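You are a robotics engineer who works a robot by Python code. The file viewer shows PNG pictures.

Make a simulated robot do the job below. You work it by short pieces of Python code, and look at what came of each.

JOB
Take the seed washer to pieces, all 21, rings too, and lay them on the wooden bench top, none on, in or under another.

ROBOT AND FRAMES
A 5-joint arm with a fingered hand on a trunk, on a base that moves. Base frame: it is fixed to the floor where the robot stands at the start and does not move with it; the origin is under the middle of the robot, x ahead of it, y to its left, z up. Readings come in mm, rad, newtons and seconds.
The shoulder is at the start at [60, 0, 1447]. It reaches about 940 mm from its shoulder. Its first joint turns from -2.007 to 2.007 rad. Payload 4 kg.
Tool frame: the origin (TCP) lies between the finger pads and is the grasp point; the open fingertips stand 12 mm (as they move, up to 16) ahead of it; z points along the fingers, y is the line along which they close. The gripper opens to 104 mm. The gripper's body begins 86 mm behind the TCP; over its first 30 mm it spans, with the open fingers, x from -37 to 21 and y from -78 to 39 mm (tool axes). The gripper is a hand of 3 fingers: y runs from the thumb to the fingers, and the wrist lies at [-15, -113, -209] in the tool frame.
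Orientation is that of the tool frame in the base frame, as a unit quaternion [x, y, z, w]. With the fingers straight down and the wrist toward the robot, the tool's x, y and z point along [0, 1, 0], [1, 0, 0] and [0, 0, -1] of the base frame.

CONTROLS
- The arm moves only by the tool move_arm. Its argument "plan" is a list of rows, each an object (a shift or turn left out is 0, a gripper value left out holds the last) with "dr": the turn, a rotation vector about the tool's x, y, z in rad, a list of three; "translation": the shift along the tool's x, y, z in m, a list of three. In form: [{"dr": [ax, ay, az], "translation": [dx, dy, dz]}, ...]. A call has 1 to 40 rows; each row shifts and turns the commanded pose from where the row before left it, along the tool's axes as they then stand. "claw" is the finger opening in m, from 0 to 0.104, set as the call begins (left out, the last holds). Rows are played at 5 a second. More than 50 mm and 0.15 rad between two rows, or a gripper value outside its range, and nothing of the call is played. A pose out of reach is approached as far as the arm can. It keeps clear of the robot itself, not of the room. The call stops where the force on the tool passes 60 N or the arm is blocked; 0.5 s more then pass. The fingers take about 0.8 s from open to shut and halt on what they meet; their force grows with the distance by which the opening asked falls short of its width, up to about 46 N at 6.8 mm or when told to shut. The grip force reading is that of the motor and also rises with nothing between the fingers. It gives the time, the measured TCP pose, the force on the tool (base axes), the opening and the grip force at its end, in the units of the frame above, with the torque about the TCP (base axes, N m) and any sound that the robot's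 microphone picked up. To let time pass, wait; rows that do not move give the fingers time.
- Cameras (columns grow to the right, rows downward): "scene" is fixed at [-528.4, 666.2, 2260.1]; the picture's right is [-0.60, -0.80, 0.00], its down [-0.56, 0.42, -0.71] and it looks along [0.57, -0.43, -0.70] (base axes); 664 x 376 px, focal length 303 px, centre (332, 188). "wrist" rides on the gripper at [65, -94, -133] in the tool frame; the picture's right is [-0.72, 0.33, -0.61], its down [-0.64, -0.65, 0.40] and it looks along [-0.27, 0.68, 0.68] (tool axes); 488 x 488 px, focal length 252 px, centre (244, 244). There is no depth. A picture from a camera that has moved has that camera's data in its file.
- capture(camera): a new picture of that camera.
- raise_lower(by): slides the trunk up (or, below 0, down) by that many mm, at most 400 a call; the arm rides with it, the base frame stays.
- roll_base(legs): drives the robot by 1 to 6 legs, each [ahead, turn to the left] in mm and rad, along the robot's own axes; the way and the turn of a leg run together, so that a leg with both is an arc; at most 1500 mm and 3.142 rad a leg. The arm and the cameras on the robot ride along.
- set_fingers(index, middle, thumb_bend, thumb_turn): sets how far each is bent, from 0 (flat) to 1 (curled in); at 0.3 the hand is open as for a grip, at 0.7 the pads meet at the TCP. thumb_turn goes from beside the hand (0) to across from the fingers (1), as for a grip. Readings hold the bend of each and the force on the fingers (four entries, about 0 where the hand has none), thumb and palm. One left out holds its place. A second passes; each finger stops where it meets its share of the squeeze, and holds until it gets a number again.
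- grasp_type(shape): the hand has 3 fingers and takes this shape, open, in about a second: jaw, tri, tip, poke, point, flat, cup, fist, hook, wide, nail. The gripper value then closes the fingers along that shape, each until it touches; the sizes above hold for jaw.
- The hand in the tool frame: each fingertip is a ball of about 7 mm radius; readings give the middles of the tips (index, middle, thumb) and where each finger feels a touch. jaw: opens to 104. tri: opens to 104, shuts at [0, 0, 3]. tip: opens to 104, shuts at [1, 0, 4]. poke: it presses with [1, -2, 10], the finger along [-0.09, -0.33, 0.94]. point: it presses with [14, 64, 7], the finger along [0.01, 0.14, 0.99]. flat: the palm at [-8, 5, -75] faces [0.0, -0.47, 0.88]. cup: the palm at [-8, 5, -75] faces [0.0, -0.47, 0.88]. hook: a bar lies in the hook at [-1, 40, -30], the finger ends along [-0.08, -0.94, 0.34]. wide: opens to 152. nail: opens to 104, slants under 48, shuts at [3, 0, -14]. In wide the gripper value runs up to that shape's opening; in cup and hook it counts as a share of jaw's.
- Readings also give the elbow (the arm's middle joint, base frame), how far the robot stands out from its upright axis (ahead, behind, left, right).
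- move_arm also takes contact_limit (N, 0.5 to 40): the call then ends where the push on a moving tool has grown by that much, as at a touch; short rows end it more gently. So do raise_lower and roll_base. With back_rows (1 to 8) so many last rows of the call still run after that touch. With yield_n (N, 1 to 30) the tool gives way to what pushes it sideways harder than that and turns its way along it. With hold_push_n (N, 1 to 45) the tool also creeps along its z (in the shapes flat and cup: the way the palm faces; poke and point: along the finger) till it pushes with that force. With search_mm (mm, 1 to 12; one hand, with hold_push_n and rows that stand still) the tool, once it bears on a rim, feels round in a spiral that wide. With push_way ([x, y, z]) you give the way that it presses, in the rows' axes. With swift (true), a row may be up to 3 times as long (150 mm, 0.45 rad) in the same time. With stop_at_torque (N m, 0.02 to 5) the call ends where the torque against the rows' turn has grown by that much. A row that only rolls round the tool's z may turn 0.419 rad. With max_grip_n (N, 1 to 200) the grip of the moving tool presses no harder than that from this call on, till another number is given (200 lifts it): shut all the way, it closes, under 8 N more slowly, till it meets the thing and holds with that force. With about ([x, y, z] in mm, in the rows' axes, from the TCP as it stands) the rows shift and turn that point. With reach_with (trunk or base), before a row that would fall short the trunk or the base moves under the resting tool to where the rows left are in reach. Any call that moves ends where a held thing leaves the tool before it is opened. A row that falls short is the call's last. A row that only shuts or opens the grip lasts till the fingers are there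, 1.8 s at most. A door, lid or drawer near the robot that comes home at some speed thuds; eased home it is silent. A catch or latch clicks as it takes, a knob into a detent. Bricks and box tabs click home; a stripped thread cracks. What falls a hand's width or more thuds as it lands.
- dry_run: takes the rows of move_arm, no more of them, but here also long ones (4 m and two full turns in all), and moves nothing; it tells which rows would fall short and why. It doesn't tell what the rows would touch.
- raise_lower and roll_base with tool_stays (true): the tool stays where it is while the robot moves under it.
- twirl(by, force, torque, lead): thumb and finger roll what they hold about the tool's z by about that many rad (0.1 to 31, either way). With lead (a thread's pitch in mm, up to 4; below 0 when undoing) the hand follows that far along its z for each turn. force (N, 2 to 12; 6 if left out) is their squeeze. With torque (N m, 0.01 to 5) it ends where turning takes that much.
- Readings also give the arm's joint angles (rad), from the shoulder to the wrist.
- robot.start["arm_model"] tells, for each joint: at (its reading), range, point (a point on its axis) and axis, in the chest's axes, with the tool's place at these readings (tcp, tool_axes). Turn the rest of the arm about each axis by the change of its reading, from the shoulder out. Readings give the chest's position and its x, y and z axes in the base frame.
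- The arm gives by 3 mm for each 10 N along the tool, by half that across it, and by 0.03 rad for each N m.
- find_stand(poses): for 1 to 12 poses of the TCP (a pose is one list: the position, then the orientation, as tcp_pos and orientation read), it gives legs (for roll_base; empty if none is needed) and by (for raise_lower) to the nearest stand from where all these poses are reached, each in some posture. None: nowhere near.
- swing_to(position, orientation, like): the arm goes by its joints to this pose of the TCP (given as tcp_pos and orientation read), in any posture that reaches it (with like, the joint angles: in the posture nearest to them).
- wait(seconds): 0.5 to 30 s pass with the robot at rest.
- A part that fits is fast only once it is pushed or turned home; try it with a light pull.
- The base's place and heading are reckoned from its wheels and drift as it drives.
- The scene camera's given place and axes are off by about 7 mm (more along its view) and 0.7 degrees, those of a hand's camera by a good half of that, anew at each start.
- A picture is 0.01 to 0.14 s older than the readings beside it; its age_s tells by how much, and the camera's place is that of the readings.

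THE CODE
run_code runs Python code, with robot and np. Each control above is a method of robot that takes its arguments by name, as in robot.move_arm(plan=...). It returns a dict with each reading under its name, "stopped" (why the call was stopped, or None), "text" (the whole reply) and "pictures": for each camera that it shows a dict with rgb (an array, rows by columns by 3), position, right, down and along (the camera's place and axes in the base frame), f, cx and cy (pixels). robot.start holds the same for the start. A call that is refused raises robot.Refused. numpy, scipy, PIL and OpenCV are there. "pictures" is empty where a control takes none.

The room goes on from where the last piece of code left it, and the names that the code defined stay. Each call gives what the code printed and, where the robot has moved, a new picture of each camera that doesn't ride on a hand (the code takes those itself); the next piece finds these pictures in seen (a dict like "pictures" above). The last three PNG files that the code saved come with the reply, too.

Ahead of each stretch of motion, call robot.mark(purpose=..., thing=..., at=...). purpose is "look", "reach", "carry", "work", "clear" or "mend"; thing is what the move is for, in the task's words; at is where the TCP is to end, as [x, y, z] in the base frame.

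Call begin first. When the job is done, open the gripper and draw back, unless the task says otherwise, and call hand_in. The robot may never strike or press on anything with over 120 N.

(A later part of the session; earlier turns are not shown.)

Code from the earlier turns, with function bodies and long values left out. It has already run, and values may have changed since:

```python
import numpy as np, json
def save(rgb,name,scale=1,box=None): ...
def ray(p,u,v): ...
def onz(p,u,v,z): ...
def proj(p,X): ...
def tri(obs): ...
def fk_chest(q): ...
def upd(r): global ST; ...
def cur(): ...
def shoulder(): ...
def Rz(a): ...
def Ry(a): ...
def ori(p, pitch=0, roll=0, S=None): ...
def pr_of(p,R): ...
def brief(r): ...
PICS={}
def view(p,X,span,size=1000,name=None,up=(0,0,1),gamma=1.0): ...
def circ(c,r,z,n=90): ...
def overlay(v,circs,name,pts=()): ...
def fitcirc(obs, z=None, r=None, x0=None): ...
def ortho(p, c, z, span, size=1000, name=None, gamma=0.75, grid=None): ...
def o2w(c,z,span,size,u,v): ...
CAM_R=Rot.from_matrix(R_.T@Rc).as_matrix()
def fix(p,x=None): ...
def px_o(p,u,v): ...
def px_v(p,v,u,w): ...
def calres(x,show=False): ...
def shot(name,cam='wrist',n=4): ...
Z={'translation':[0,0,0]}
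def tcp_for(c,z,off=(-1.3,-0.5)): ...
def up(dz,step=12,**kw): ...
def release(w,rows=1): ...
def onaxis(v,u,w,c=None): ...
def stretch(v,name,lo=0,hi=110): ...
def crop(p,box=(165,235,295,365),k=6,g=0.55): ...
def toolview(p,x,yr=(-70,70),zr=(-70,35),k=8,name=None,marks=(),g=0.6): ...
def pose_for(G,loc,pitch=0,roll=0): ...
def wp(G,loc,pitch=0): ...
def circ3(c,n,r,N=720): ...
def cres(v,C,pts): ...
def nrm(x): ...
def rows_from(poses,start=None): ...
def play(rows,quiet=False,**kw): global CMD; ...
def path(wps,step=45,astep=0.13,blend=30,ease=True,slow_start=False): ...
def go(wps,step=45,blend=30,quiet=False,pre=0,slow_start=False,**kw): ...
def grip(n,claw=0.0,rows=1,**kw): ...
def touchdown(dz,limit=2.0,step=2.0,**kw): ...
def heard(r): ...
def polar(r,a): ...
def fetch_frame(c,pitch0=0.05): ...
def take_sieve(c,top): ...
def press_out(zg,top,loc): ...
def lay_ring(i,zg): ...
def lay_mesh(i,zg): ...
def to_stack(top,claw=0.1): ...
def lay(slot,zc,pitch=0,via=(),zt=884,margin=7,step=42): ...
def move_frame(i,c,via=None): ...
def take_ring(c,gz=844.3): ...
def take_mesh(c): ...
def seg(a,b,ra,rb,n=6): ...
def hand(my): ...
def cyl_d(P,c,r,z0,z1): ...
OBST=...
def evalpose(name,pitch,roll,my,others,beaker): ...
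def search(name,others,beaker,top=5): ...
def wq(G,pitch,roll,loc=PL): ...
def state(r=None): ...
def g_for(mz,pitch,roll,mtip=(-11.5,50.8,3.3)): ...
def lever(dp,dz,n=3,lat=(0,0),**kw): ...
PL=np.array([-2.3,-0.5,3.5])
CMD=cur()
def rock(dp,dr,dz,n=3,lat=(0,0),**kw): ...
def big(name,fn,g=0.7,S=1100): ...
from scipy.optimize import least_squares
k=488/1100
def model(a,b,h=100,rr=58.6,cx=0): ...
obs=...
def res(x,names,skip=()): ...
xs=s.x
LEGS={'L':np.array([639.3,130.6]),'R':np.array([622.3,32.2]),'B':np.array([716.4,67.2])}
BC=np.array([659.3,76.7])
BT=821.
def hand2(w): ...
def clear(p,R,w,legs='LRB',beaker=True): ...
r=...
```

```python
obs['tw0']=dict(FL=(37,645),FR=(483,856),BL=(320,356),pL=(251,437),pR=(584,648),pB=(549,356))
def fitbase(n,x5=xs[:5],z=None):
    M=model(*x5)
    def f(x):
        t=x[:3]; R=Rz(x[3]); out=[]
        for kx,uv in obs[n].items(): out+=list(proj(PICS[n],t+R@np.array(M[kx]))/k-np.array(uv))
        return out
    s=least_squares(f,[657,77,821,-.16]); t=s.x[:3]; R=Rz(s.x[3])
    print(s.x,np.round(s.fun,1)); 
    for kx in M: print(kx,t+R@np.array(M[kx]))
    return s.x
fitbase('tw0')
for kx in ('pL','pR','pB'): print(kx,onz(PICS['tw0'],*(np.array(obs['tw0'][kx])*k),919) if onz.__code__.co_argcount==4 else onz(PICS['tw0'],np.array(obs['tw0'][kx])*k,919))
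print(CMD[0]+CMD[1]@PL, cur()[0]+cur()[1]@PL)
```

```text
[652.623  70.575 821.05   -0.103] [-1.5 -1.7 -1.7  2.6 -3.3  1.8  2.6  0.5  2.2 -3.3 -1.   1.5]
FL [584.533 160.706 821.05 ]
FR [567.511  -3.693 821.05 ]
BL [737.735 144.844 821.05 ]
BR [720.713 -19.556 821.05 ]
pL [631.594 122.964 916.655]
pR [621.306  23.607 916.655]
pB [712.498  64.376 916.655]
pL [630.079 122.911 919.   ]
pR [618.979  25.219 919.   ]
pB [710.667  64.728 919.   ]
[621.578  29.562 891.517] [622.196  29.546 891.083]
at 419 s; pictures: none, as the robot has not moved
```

```python
cR=np.array([620.4,24.6])
robot.mark(purpose='reach',thing='right leg',at=[620,24,894])
r=play(rows_from([pose_for((620.8,26,892),PL,-0.15,0.25),pose_for((620,24.3,892),PL,-0.15,0.25)]),claw=0.032,quiet=True); state(r)
r=grip(8); state(r); print(r['ft_torque'])
```

```text
G [618.878  24.978 892.475] pr [-0.146, 0.247] F [-0.3, -0.4, -0.4] ff [0.1, 0.1, 0.1, 0.1, 0.0, 0.0] tips [[641.1, 29.7, 890.4], [638.3, 12.9, 887.3], [600.7, 31.5, 897.9]] []
{'time_s': 422.1, 'stopped': None, 'tcp_pos': [620.9, 25.0, 896.2], 'contact_force': [0.9, 0.8, 0.3], 'ft_torque': [-0.01, -0.05, -0.01], 'gripper_width': 13.6, 'grip_force': 6.3, 'finger forces': [4.8, 3.0, 0.1, 0.0, 5.9, 0.0]}
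   tips [[6.3, 13.9, 4.4], [-10.8, 15.0, 4.7], [0.5, -15.1, 3.3]] touch [[3.1, 10.7, 5.5], [-8.2, 11.1, 4.9], [-1.0, -10.1, 2.4]]
G [619.488  23.378 892.572] pr [-0.144, 0.244] F [2.09, -0.26, 0.11] ff [4.8, 3.0, 0.1, 0.0, 5.9, 0.0] tips [[635.1, 29.1, 890.5], [632.6, 12.4, 888.0], [605.9, 28.8, 895.4]] []
[-0.01, -0.05, -0.01]
at 422 s; pictures: scene
```

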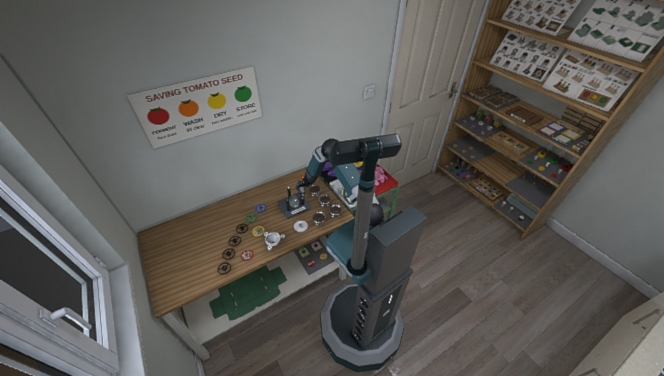

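```python
cR=np.array([620.5,22.8])
robot.mark(purpose='work',thing='right leg, turned to loosen it',at=[621,25,896])
r=grip(46); 
CMD=cur(); LOC=CMD[1].T@(np.r_[cR,892.]-CMD[0]); print(LOC)
def twist(dr,n,dz=0,**kw):
    p,R=CMD; pt,rl=pr_of(p,R); G=p+R@LOC
    poses=[pose_for(G+[0,0,dz*i/n],LOC,pt,rl+dr*i/n) for i in range(1,n+1)]
    r=play(rows_from(poses),quiet=True,**kw)
    if not r['stopped']: globals()['CMD']=poses[-1]
    state(r); p,R=cur(); F=np.array(r['contact_force']); T=np.array(r['ft_torque'])+np.cross((p-G)/1000,F)
    print('   T about leg',T,'tips',r['fingertips'],r['stopped']); return r
r=twist(-0.15,3,stop_at_torque=0.6)
if not r['stopped']: r=twist(-0.15,3,stop_at_torque=0.5)
p=shot('tw1'); big('tw1','a.png')
```

```text
{'time_s': 422.8, 'stopped': None, 'tcp_pos': [622.1, 28.1, 895.7], 'contact_force': [1.2, 5.8, 0.1], 'ft_torque': [-0.04, -0.28, 0.08], 'gripper_width': 12.1, 'grip_force': 46.5, 'finger forces': [21.9, 17.8, 0.1, 0.1, 38.7, 0.1]}
   tips [[6.7, 10.8, 2.7], [-11.6, 14.7, 3.8], [0.1, -13.0, 1.6]] touch [[4.4, 9.0, 3.1], [-8.8, 12.8, 8.3], [-0.7, -8.8, 2.3]]
[-5.9   -0.009  3.086]
G [621.135  25.567 892.093] pr [-0.143, 0.108] F [3.1, 0.9, 2.6] ff [30.6, 23.1, 0.0, 0.0, 40.9, 0.1] tips [[633.4, 32.6, 890.6], [635.3, 20.9, 888.6], [608.4, 30.4, 895.6]] []
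   T about leg [ 0.029 -0.144 -0.123] tips [[5.6, 11.3, 3.7], [-6.0, 14.3, 4.7], [1.7, -13.9, 2.1]] None
G [621.361  25.468 892.558] pr [-0.14, -0.042] F [5.7, 0.3, 1.7] ff [29.1, 19.6, 0.0, 0.0, 38.6, 0.0] tips [[632.5, 34.0, 890.5], [636.0, 22.6, 889.4], [609.3, 29.8, 896.1]] []
   T about leg [ 0.098 -0.151 -0.119] tips [[5.6, 11.3, 3.7], [-6.0, 14.3, 4.7], [2.7, -12.7, 1.5]] None
at 425 s; pictures: scene, a.png
```

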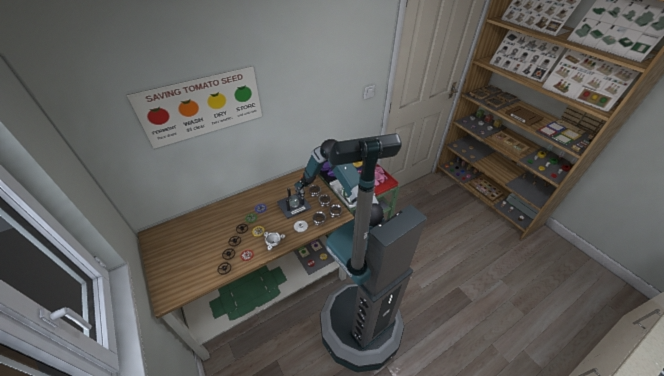

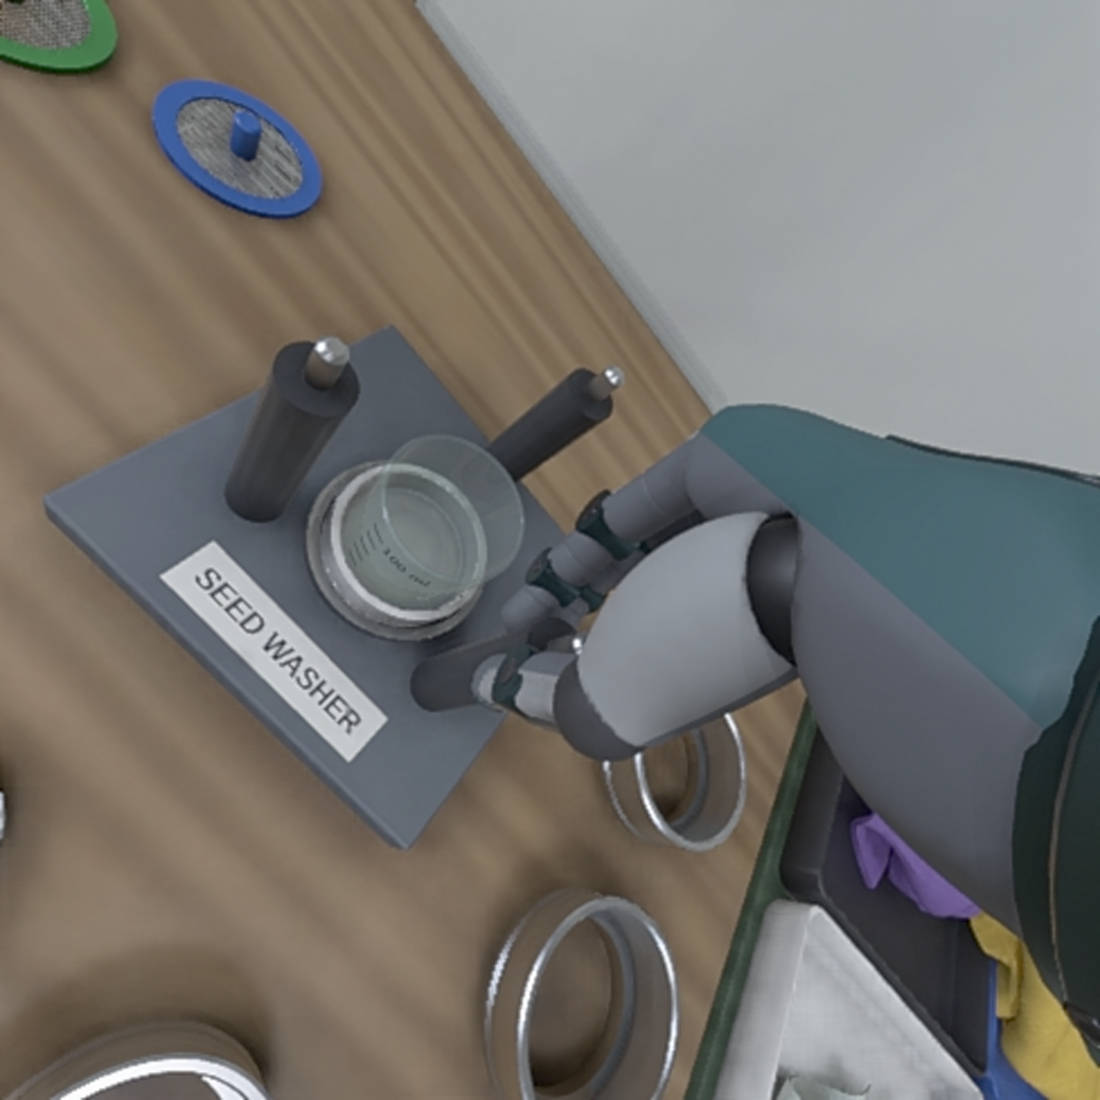

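```python
obs['tw1']=dict(FL=(44,498),FR=(403,846),BL=(391,326),pL=(333,349),pB=(615,374))
fitbase('tw1')
print(clear(*pose_for(np.r_[cR,892],LOC,-0.14,-0.35),16))
r=twist(-0.15,3,stop_at_torque=0.5)
if not r['stopped']: r=twist(-0.15,3,stop_at_torque=0.45)
p=shot('tw2'); big('tw2','a.png')
```

```text
[652.985  70.652 821.728  -0.102] [-0.5 -2.6  2.5  1.3 -0.7 -0.6  0.4  0.3 -2.   1.8]
FL [584.829 160.733 821.728]
FR [567.927  -3.679 821.728]
BL [738.042 144.982 821.728]
BR [721.14  -19.43  821.728]
pL [631.918 123.025 917.332]
pR [621.702  23.66  917.332]
pB [712.865  64.496 917.332]
{'L': 57.4, 'R': -8.3, 'B': 38.8, 'bk': 9.2, 'ob': 104.6, 'fl': 58.8}
G [618.759  28.327 892.253] pr [-0.143, -0.2] F [3.7, 6.4, 0.8] ff [0.0, 18.9, 0.0, 0.0, 0.0, 0.0] tips [[620.6, 37.8, 893.5], [634.6, 23.7, 889.5], [612.7, 34.4, 895.4]] []
   T about leg [-0.015 -0.096  0.011] tips [[6.4, 3.0, 0.8], [-9.9, 14.4, 4.8], [4.6, -5.6, 0.4]] None
G [617.145  27.986 892.25 ] pr [-0.147, -0.342] F [3.2, 7.5, 1.3] ff [0.1, 19.6, 0.0, 0.0, 0.0, 0.1] tips [[618.3, 37.1, 891.8], [632.5, 24.8, 890.3], [611.4, 33.6, 894.8]] []
   T about leg [ 0.077 -0.035 -0.021] tips [[5.8, 3.5, 1.9], [-10.2, 13.2, 4.4], [4.4, -4.5, 0.5]] None
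at 427 s; pictures: scene, a.png
```

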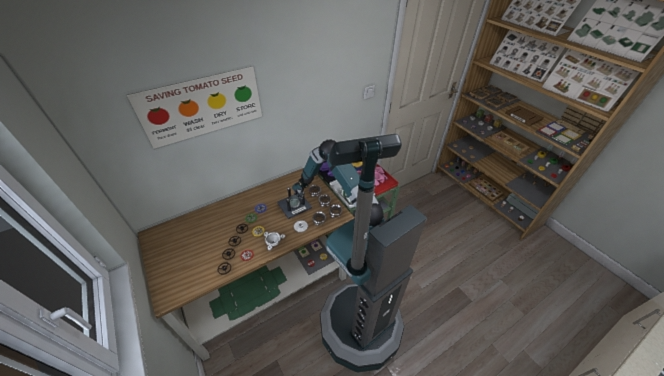

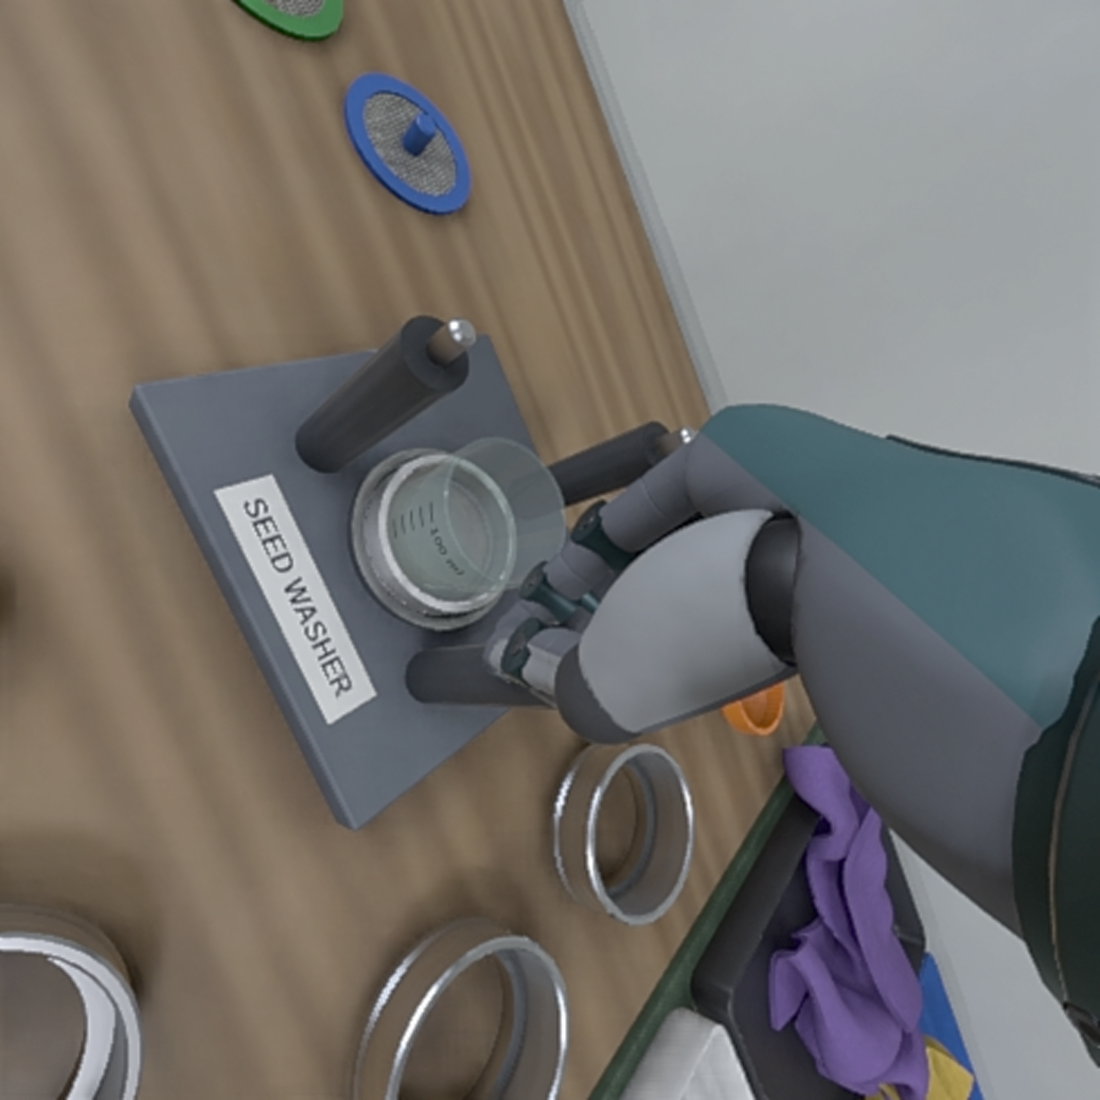

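```python
robot.mark(purpose='reach',thing='steel pin of the right leg',at=[621,24,917])
r=play([Z,Z],claw=0.04,quiet=True); state(r)
r=go([wq((620.5,23,902),-0.08,-0.18),wq((620.5,23,913),0,0)],step=20,blend=8,quiet=True); state(r)
p=shot('pin0'); big('pin0','a.png'); view(p,(620.5,23,905),70,800,'b.png',gamma=0.6)
```

```text
G [617.544  28.491 892.145] pr [-0.145, -0.337] F [1.83, 1.76, -0.48] ff [0.0, 0.0, 0.0, 0.0, 0.1, 0.0] tips [[640.7, 44.2, 885.9], [646.2, 28.9, 888.9], [589.5, 22.0, 897.6]] []
G [616.875  18.513 911.695] pr [-0.01, 0.007] F [-0.2, -0.6, -1.2] ff [0.0, 0.1, 0.0, 0.1, 0.0, 0.0] tips [[644.4, 26.3, 911.1], [644.4, 9.8, 911.3], [589.4, 20.9, 912.7]] []
at 432 s; pictures: scene, a.png, b.png
```

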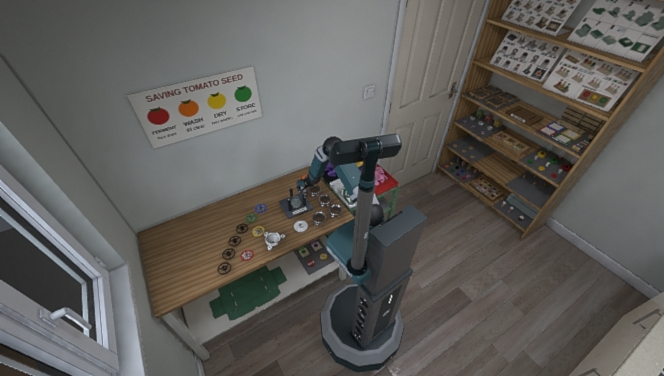

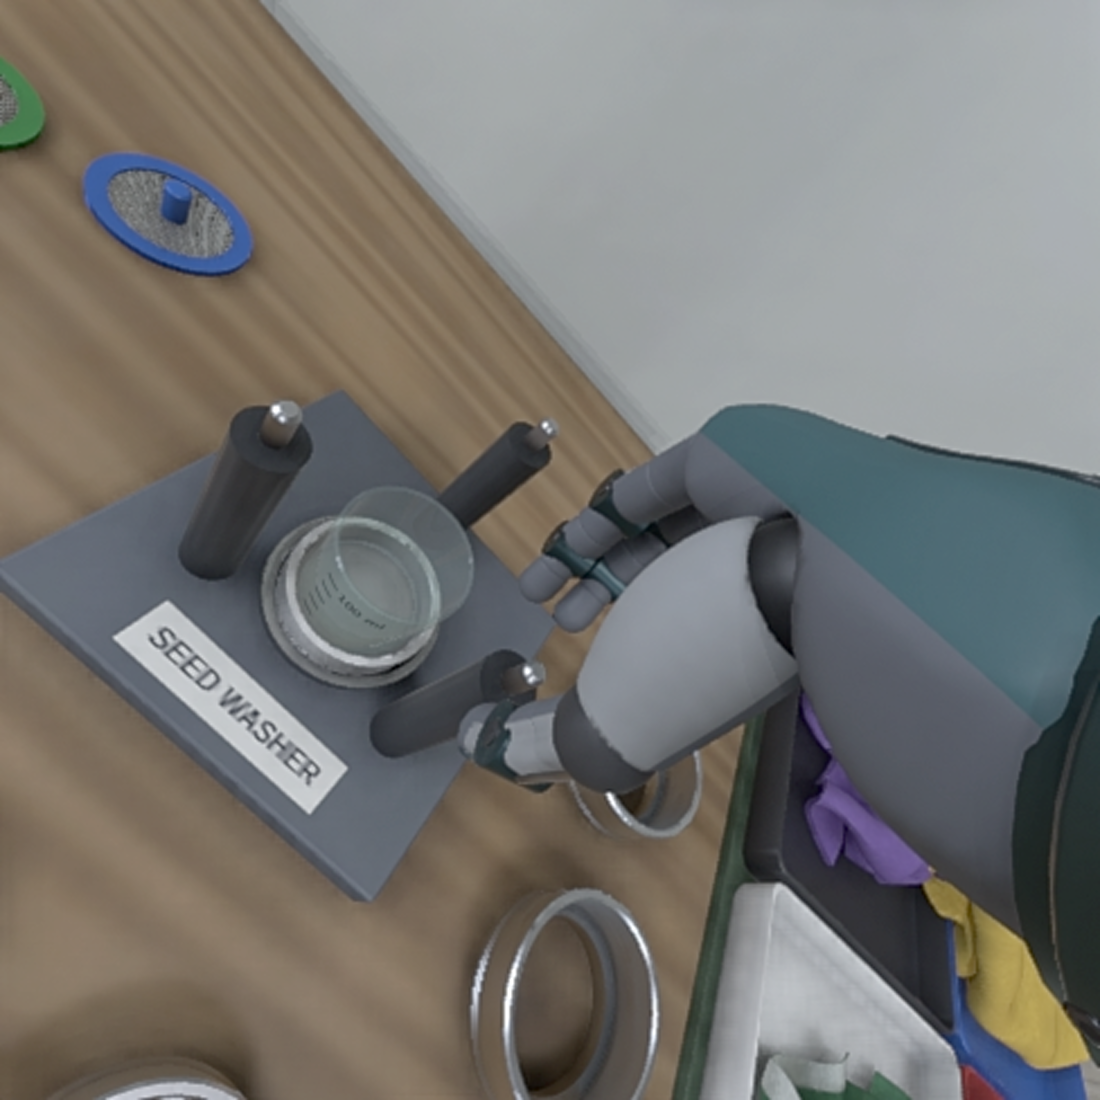

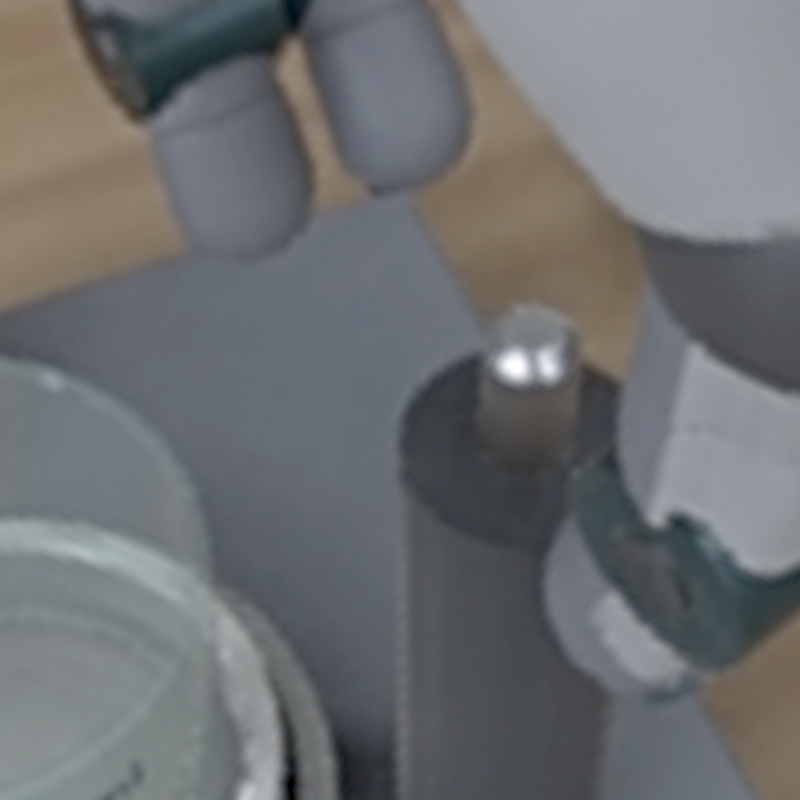

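```python
CMD=cur()
obs['pin0']=dict(FR=(369,900),BL=(342,390),pL=(286,411),pR=(534,672),pB=(548,427))
fitbase('pin0')
vq=view(PICS['pin0'],(620.5,23,905),70,800)
for z_ in (916,918,920): print(z_,onz(vq,533,340,z_))
for z_ in (901,903,905): print(z_,onz(vq,517,447,z_))
print('foot',onz(PICS['pin0'],398*k,729*k,821))
```

```text
[643.923  62.775 822.985  -0.148] [ 0.3  0.5 -1.9  0.1  0.9 -0.1 -1.6 -0.5  1.7  0.2]
FL [579.987 155.899 822.985]
FR [555.534  -7.561 822.985]
BL [732.312 133.112 822.985]
BR [707.86  -30.348 822.985]
pL [625.289 116.063 918.589]
pR [610.511  17.274 918.589]
pB [703.457  53.869 918.589]
916 [612.81   14.775 916.   ]
918 [611.455  15.775 918.   ]
920 [610.101  16.776 920.   ]
901 [613.361  15.226 901.   ]
903 [612.135  16.121 903.   ]
905 [610.908  17.016 905.   ]
foot [611.989  15.492 821.   ]
at 432 s; pictures: none, as the robot has not moved
```

```python
cR=np.array([611.8,15.9])
robot.mark(purpose='reach',thing='steel pin of the right leg',at=[612,18,915])
LP=np.array([-1.8,-0.5,3.5])
r=play(rows_from([pose_for((613.5,16.8,911.5),LP,0,0),pose_for((611.8,15.9,911.3),LP,0,0)]),claw=0.018,max_grip_n=10,quiet=True); state(r)
r=grip(10); state(r)
p=shot('pin1'); view(p,np.r_[cR,905],70,800,'b.png',gamma=0.6)
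```

```text
G [613.006  14.687 911.908] pr [-0.003, -0.004] F [0.0, 0.1, 0.2] ff [0.0, 0.0, 0.1, 0.0, 0.0, 0.0] tips [[630.4, 23.6, 910.7], [629.7, 6.0, 911.2], [593.3, 16.9, 912.7]] []
{'time_s': 434.3, 'stopped': None, 'tcp_pos': [613.3, 17.1, 915.8], 'contact_force': [-0.2, -0.9, 1.0], 'ft_torque': [-0.01, -0.05, -0.04], 'gripper_width': 3.5, 'grip_force': 6.8, 'finger forces': [6.2, 1.8, 0.1, 0.2, 7.2, 0.0]}
   tips [[5.8, 6.1, 4.7], [-11.5, 7.1, 2.9], [-0.3, -11.7, 2.4]] touch [[3.5, 6.2, 11.2], [-6.5, 4.7, 11.1], [0.2, -6.3, 3.4]]
G [612.806  14.787 912.308] pr [-0.003, -0.004] F [-0.09, 0.05, 1.05] ff [6.2, 1.8, 0.1, 0.2, 7.2, 0.0] tips [[619.3, 22.9, 911.1], [620.5, 5.6, 912.9], [601.6, 16.7, 913.4]] []
at 434 s; pictures: scene, b.png
```

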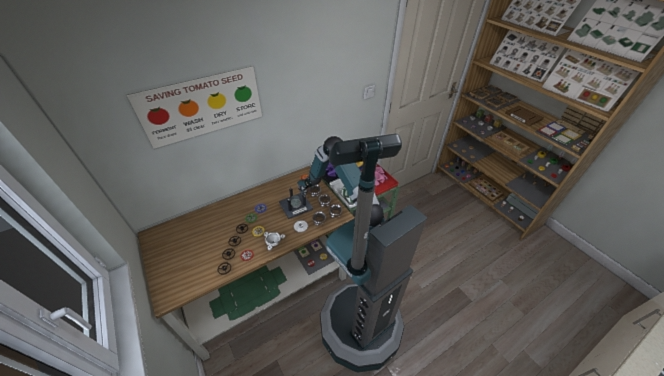

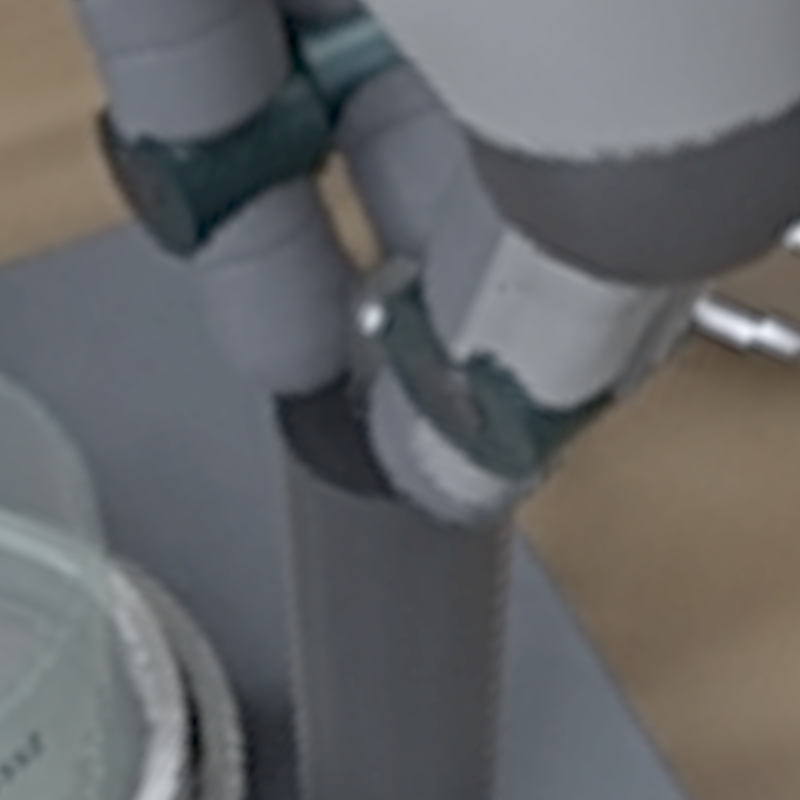

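```python
robot.mark(purpose='work',thing='steel pin of the right leg, pulled',at=[613,17,930])
p0,R0_=CMD
r=play(rows_from([(p0+[0,0,0.5],R0_),(p0+[0,0,1.0],R0_)]),max_grip_n=20,quiet=True); state(r); print(r['fingertips'],r['touch'])
r=touchdown(-14,limit=7,step=-1.4); state(r)
p=shot('pin2'); view(p,np.r_[cR,905],70,800,'b.png',gamma=0.6); big('pin2','a.png')
```

```text
G [611.806  17.696 912.601] pr [-0.003, 0.002] F [-4.4, -0.9, -1.7] ff [27.2, 22.4, 0.0, 0.0, 16.4, 0.0] tips [[618.8, 25.7, 911.0], [613.9, 10.0, 915.0], [603.1, 17.1, 913.9]] []
[[5.7, 6.6, 5.1], [-10.0, 1.5, 1.1], [-2.8, -9.2, 2.2]] [[1.4, 9.1, 12.2], [-7.6, -0.8, 2.9], [-2.2, -3.8, 1.8]]
{'time_s': 436.8, 'stopped': "stopped in row 6: the force on the tool changed by as much as was asked; the commanded pose now lies on the row's line, as far along as the tool got", 'tcp_pos': [610.7, 21.4, 918.1], 'contact_force': [-4.2, -2.9, -5.0], 'ft_torque': [0.06, -0.11, 0.03], 'gripper_width': 0.8, 'grip_force': 20.1, 'finger forces': [14.7, 7.9, 0.0, 0.0, 17.3, 0.1]}
   err [ -2.014   3.943 -11.91 ] tips [[3.5, 7.9, 4.9], [-10.2, 0.9, 0.2], [-2.2, -10.9, 1.4]] touch [[-1.6, 9.2, 11.4], [-5.7, -0.1, 1.2], [-2.7, -4.9, 2.1]] 
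G [610.224  19.101 914.596] pr [0.001, 0.004] F [-4.2, -2.9, -5.0] ff [14.7, 7.9, 0.0, 0.0, 17.3, 0.1] tips [[618.6, 25.0, 913.2], [611.7, 11.2, 917.9], [599.8, 19.1, 916.7]] []
at 437 s; pictures: scene, b.png, a.png
```

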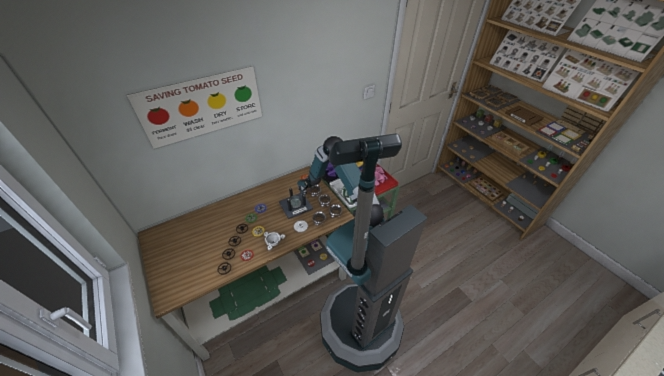

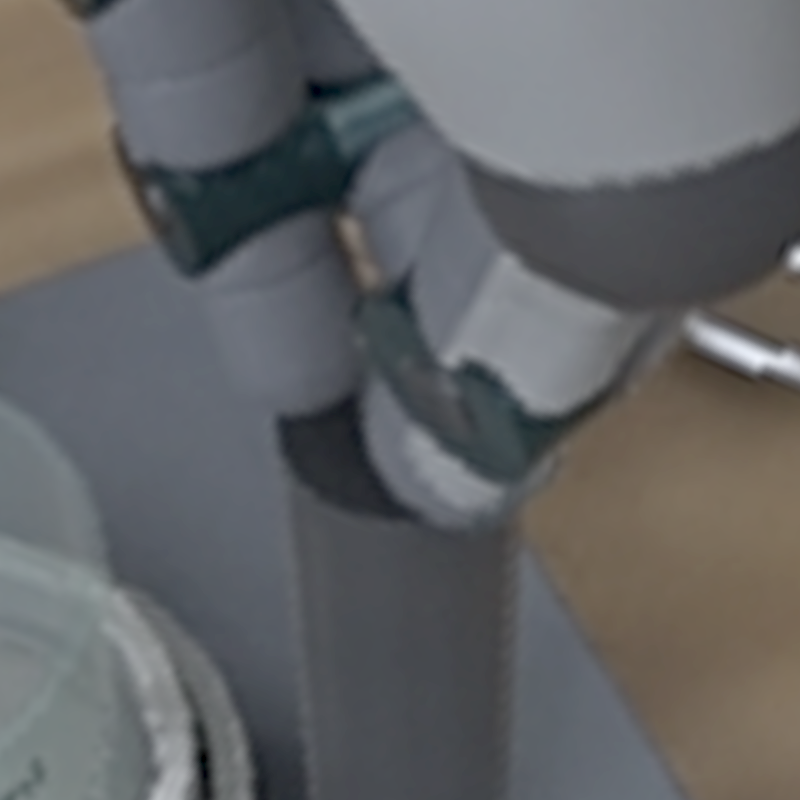

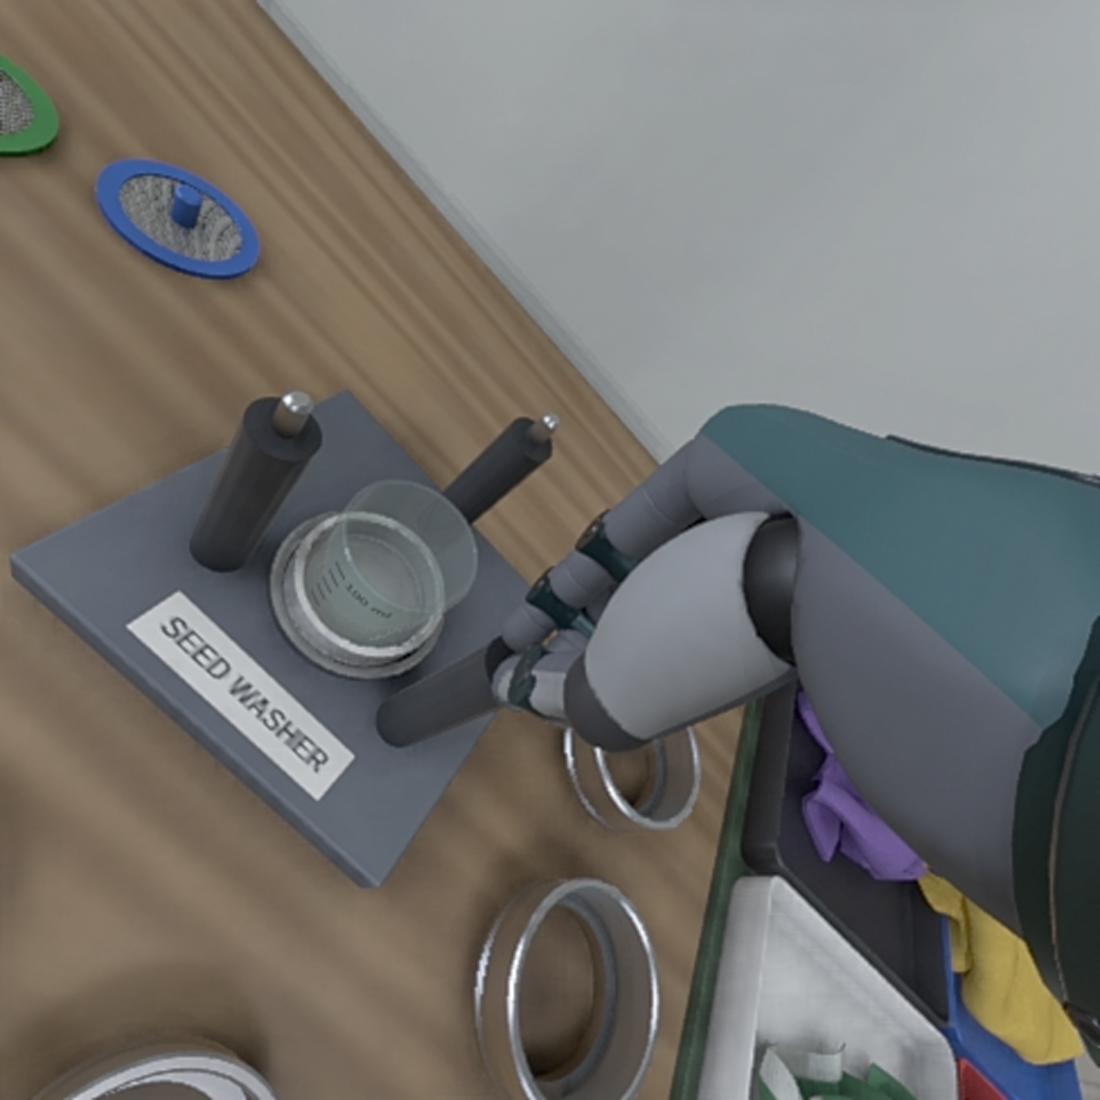

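```python
robot.mark(purpose='reach',thing='beaker',at=[640,58,945])
p0,R0_=cur(); CMD=(p0+[1.5,-2,0],R0_)
r=play(rows_from([(CMD[0]-[0,0,1],R0_),(CMD[0]-[0,0,1],R0_)]),claw=0.066,quiet=True); state(r); CMD=cur()
r=go([wq((613,17,940),0,-0.05),wq((640,52,945),0,-0.3)],step=30,blend=18,quiet=True); state(r)
p=shot('bk0',n=6); big('bk0','a.png'); vk=view(p,(647,62,845),130,1000,'b.png',gamma=0.7)
```

```text
G [612.72   19.196 915.6  ] pr [-0.0, 0.003] F [0.4, -0.3, -0.3] ff [0.1, 0.1, 0.0, 0.0, 0.1, 0.1] tips [[653.3, 28.4, 914.4], [653.2, 11.6, 914.5], [572.8, 20.7, 916.3]] []
G [640.171  48.774 943.585] pr [-0.003, -0.303] F [0.5, 0.0, -0.9] ff [0.0, 0.0, 0.1, 0.1, 0.1, 0.0] tips [[676.0, 69.8, 939.8], [681.0, 54.0, 942.9], [601.8, 37.9, 945.0]] []
at 440 s; pictures: scene, a.png, b.png
```

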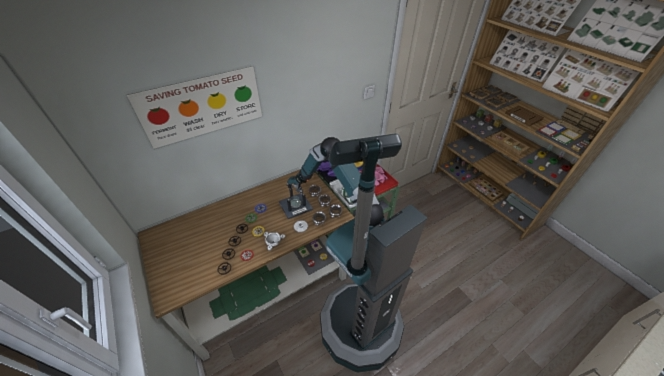

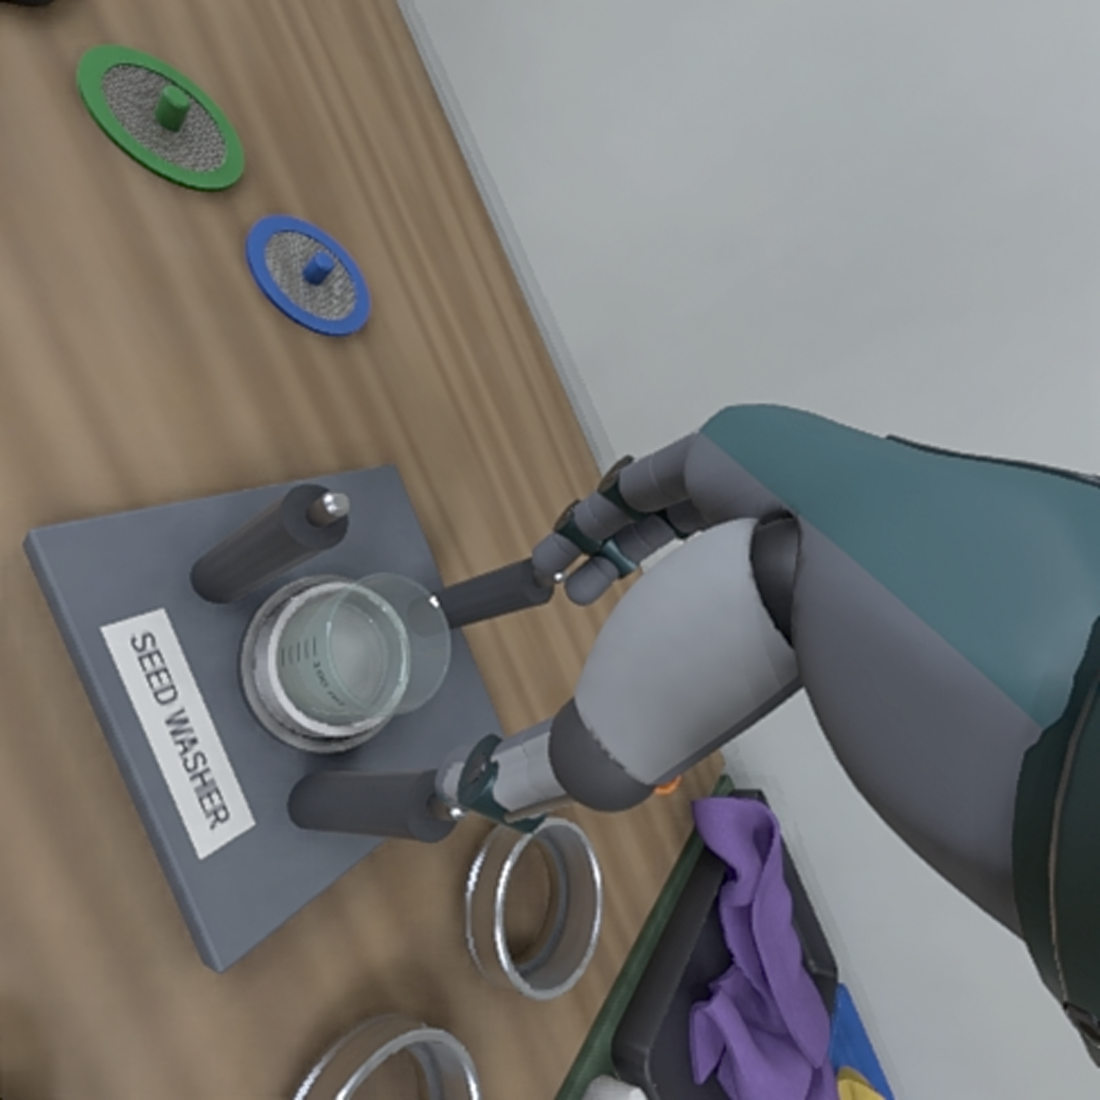

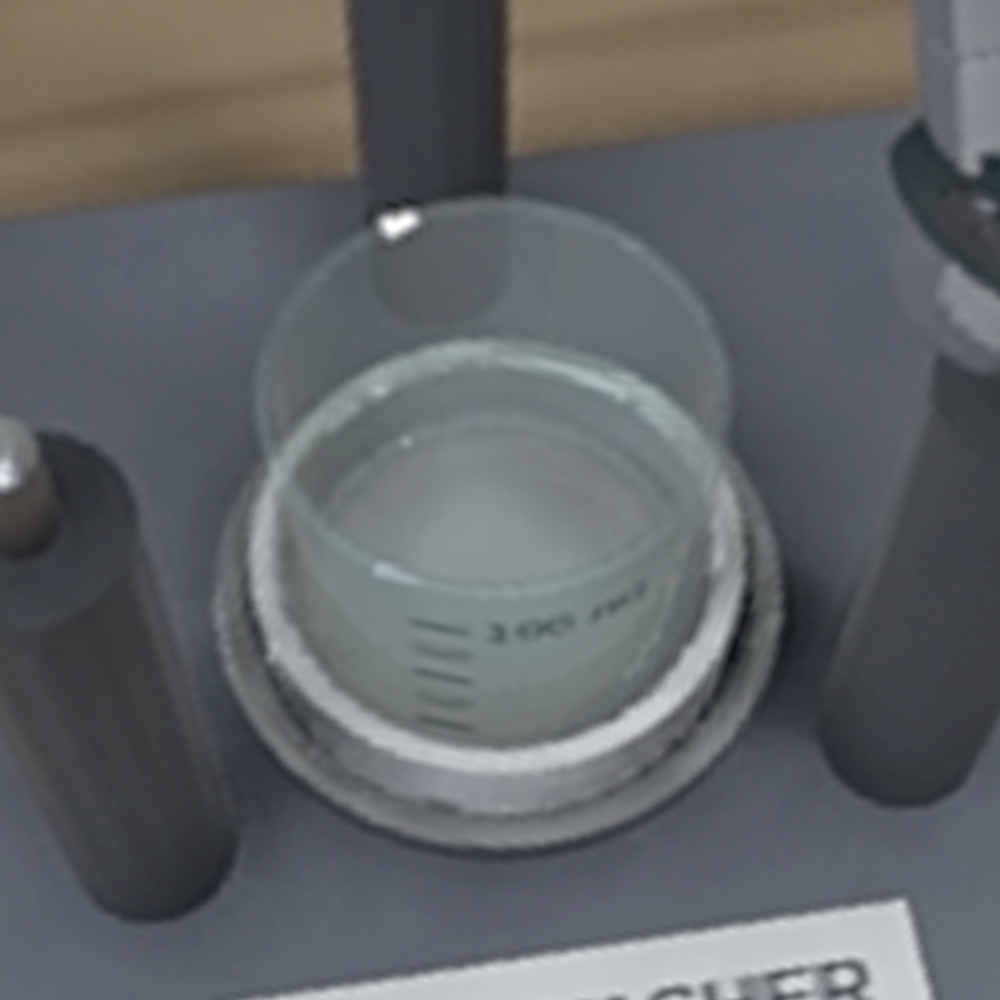

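```python
rimB=[(500,197),(380,220),(290,295),(255,395),(285,495),(385,578),(500,595),(620,568),(705,490),(735,390),(700,290),(610,220)]
vl3=view(PICS['lev3'],(657,77,835),130,1000)
for z_ in (866,870,874,878): print('rim',fitcirc([(vk,rimB)],z=z_)[0])
dish=[(480,338),(370,375),(280,460),(248,560),(275,660),(370,745),(490,773),(620,742),(715,660),(747,555),(712,445),(610,368)]
for z_ in (834,838,842): print('dish',fitcirc([(vk,dish)],z=z_)[0])
seat=[(213,600),(240,715),(350,820),(500,850),(650,808),(755,705),(787,590),(760,490),(240,500)]
for z_ in (823,826): print('seat',fitcirc([(vk,seat)],z=z_)[0])
obs['bk0']=dict(FL=(30,533),FR=(222,970),BL=(395,465),pL=(337,504),pB=(560,578))
fitbase('bk0')
print('feet',onz(vk,152,842,821),onz(vk,903,730,821),onz(vk,440,268,821))
```

```text
rim [651.02   61.363  29.222 866.   ]
rim [648.478  62.173  28.646 870.   ]
rim [645.936  62.982  28.07  874.   ]
rim [643.395  63.792  27.494 878.   ]
dish [646.706  62.491  33.278 834.   ]
dish [644.584  63.171  32.711 838.   ]
dish [642.462  63.851  32.145 842.   ]
seat [647.036  62.237  39.803 823.   ]
seat [645.512  62.727  39.317 826.   ]
[643.684  62.93  821.362  -0.156] [ 1.9 -0.8 -0.6  2.3 -2.8  1.5  1.1  0.6 -1.1 -3.8]
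FL [580.456 156.536 821.362]
FR [554.763  -6.734 821.362]
BL [732.604 132.594 821.362]
BR [706.912 -30.676 821.362]
pL [625.455 116.357 916.966]
pR [609.928  17.683 916.966]
pB [703.148  53.573 916.966]
feet [625.072 116.941 821.   ] [609.454  17.043 821.   ] [702.764  53.689 821.   ]
at 440 s; pictures: none, as the robot has not moved
```

```python
LEGS={'L':np.array([625.3,116.6]),'R':np.array([609.7,17.3]),'B':np.array([703,53.6])}; BC=np.array([646.0,62.6]); BA=-0.156
def best(z,w,pits=(-0.2,-0.1,0,0.1,0.2),zs=()):
    out=[]
    for pt in pits:
        for rl in np.arange(-1.0,0.3,0.05):
            for ox in (-2,0):
                loc=np.array([ox,-0.5,3.5]); m=99; 
                for dz in (0,15,30,50):
                    c=clear(*pose_for(np.r_[BC,z+dz],loc,pt,rl),w,beaker=False); m=min(m,c['L'],c['R'],c['B'])
                    if dz==0: c0=c
                R=pose_for(np.r_[BC,z],loc,pt,rl)[1]
                out.append((m,pt,round(rl,2),ox,c0,round(np.degrees(np.arcsin(R[2,1])),1),round(np.degrees(np.arcsin(R[2,0])),1)))
    out.sort(key=lambda x:-x[0]+0.4*abs(x[5])+0.05*abs(x[6]))
    for o in out[:6]: print(o)
best(864,66); print(); best(832,76)
```

```text
(9.6, 0.1, np.float64(-0.5), -2, {'L': 16.3, 'R': 9.6, 'B': 9.6, 'ob': 103.0, 'fl': 34.0}, np.float64(1.9), np.float64(-19.0))
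(9.5, 0, np.float64(-0.5), -2, {'L': 19.0, 'R': 9.6, 'B': 9.5, 'ob': 105.8, 'fl': 30.9}, np.float64(-3.4), np.float64(-16.8))
(8.2, 0.1, np.float64(-0.55), -2, {'L': 13.7, 'R': 8.2, 'B': 11.2, 'ob': 104.1, 'fl': 33.5}, np.float64(1.1), np.float64(-20.8))
(8.0, 0.1, np.float64(-0.45), -2, {'L': 19.0, 'R': 11.0, 'B': 8.0, 'ob': 101.9, 'fl': 33.6}, np.float64(2.6), np.float64(-17.2))
(7.9, 0, np.float64(-0.45), -2, {'L': 21.7, 'R': 11.0, 'B': 7.9, 'ob': 104.5, 'fl': 31.5}, np.float64(-2.7), np.float64(-15.2))
(7.6, 0.1, np.float64(-0.5), 0, {'L': 17.9, 'R': 8.1, 'B': 7.6, 'ob': 104.7, 'fl': 34.7}, np.float64(1.9), np.float64(-19.0))

(5.2, 0, np.float64(-0.4), -2, {'L': 6.6, 'R': 10.8, 'B': 5.2, 'ob': 89.3, 'fl': -0.1}, np.float64(-2.2), np.float64(-13.6))
(7.2, -0.1, np.float64(-0.45), -2, {'L': 7.2, 'R': 9.0, 'B': 7.2, 'ob': 93.8, 'fl': -4.6}, np.float64(-8.1), np.float64(-13.0))
(5.0, 0, np.float64(-0.45), 0, {'L': 5.8, 'R': 7.3, 'B': 5.0, 'ob': 92.1, 'fl': -0.2}, np.float64(-2.7), np.float64(-15.2))
(4.4, 0.1, np.float64(-0.4), -2, {'L': 4.4, 'R': 10.8, 'B': 5.3, 'ob': 85.7, 'fl': 0.9}, np.float64(3.3), np.float64(-15.3))
(3.3, 0, np.float64(-0.35), -2, {'L': 9.5, 'R': 12.6, 'B': 3.3, 'ob': 88.2, 'fl': 0.5}, np.float64(-1.7), np.float64(-11.9))
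(3.8, 0, np.float64(-0.45), -2, {'L': 3.8, 'R': 9.0, 'B': 7.1, 'ob': 90.4, 'fl': -0.7}, np.float64(-2.7), np.float64(-15.2))
at 440 s; pictures: none, as the robot has not moved
```

```python
LB=np.array([-2,-0.5,3.5])
robot.mark(purpose='reach',thing='beaker',at=[647,65,866])
CMD=cur()
r=go([wq(np.r_[BC,925],0.05,-0.45,LB),wq(np.r_[BC,885],0.05,-0.45,LB)],step=30,blend=12,claw=0.068,max_grip_n=8,quiet=True); state(r)
pq=pose_for(np.r_[BC,862],LB,0.05,-0.45); p0=CMD[0]
r=play(rows_from([(p0+(pq[0]-p0)*f,pq[1]) for f in (0.22,0.44,0.66,0.86,1)]),contact_limit=3,quiet=True); state(r)
if not r['stopped']:
    r=grip(8); state(r)
p=shot('bk1'); big('bk1','a.png')
```

```text
G [647.096  62.432 885.782] pr [0.054, -0.448] F [-0.7, -0.4, -0.6] ff [0.0, 0.1, 0.1, 0.0, 0.1, 0.0] tips [[680.3, 88.1, 882.8], [688.2, 73.4, 888.0], [609.2, 45.5, 885.3]] []
G [645.296  61.932 863.882] pr [0.054, -0.449] F [-0.9, -0.5, 0.0] ff [0.0, 0.1, 0.0, 0.1, 0.1, 0.1] tips [[678.5, 87.6, 860.9], [686.4, 72.9, 866.1], [607.4, 45.0, 863.4]] []
{'time_s': 444.4, 'stopped': None, 'tcp_pos': [644.3, 65.0, 866.7], 'contact_force': [-0.6, 0.9, -0.1], 'ft_torque': [0.02, 0.02, 0.02], 'gripper_width': 49.8, 'grip_force': 7.7, 'finger forces': [4.3, 2.6, 0.0, 0.0, 6.7, 0.0]}
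   tips [[5.5, 32.2, 4.4], [-11.0, 32.6, 4.2], [0.0, -32.8, 2.7]] touch [[5.2, 27.0, 4.4], [-9.6, 27.7, 4.3], [-1.6, -27.3, 3.8]]
G [645.296  61.932 863.982] pr [0.054, -0.449] F [0.1, 0.05, 0.14] ff [4.3, 2.6, 0.0, 0.0, 6.7, 0.0] tips [[671.2, 83.1, 861.0], [678.7, 69.2, 865.8], [615.4, 49.5, 864.0]] []
at 444 s; pictures: scene, a.png
```

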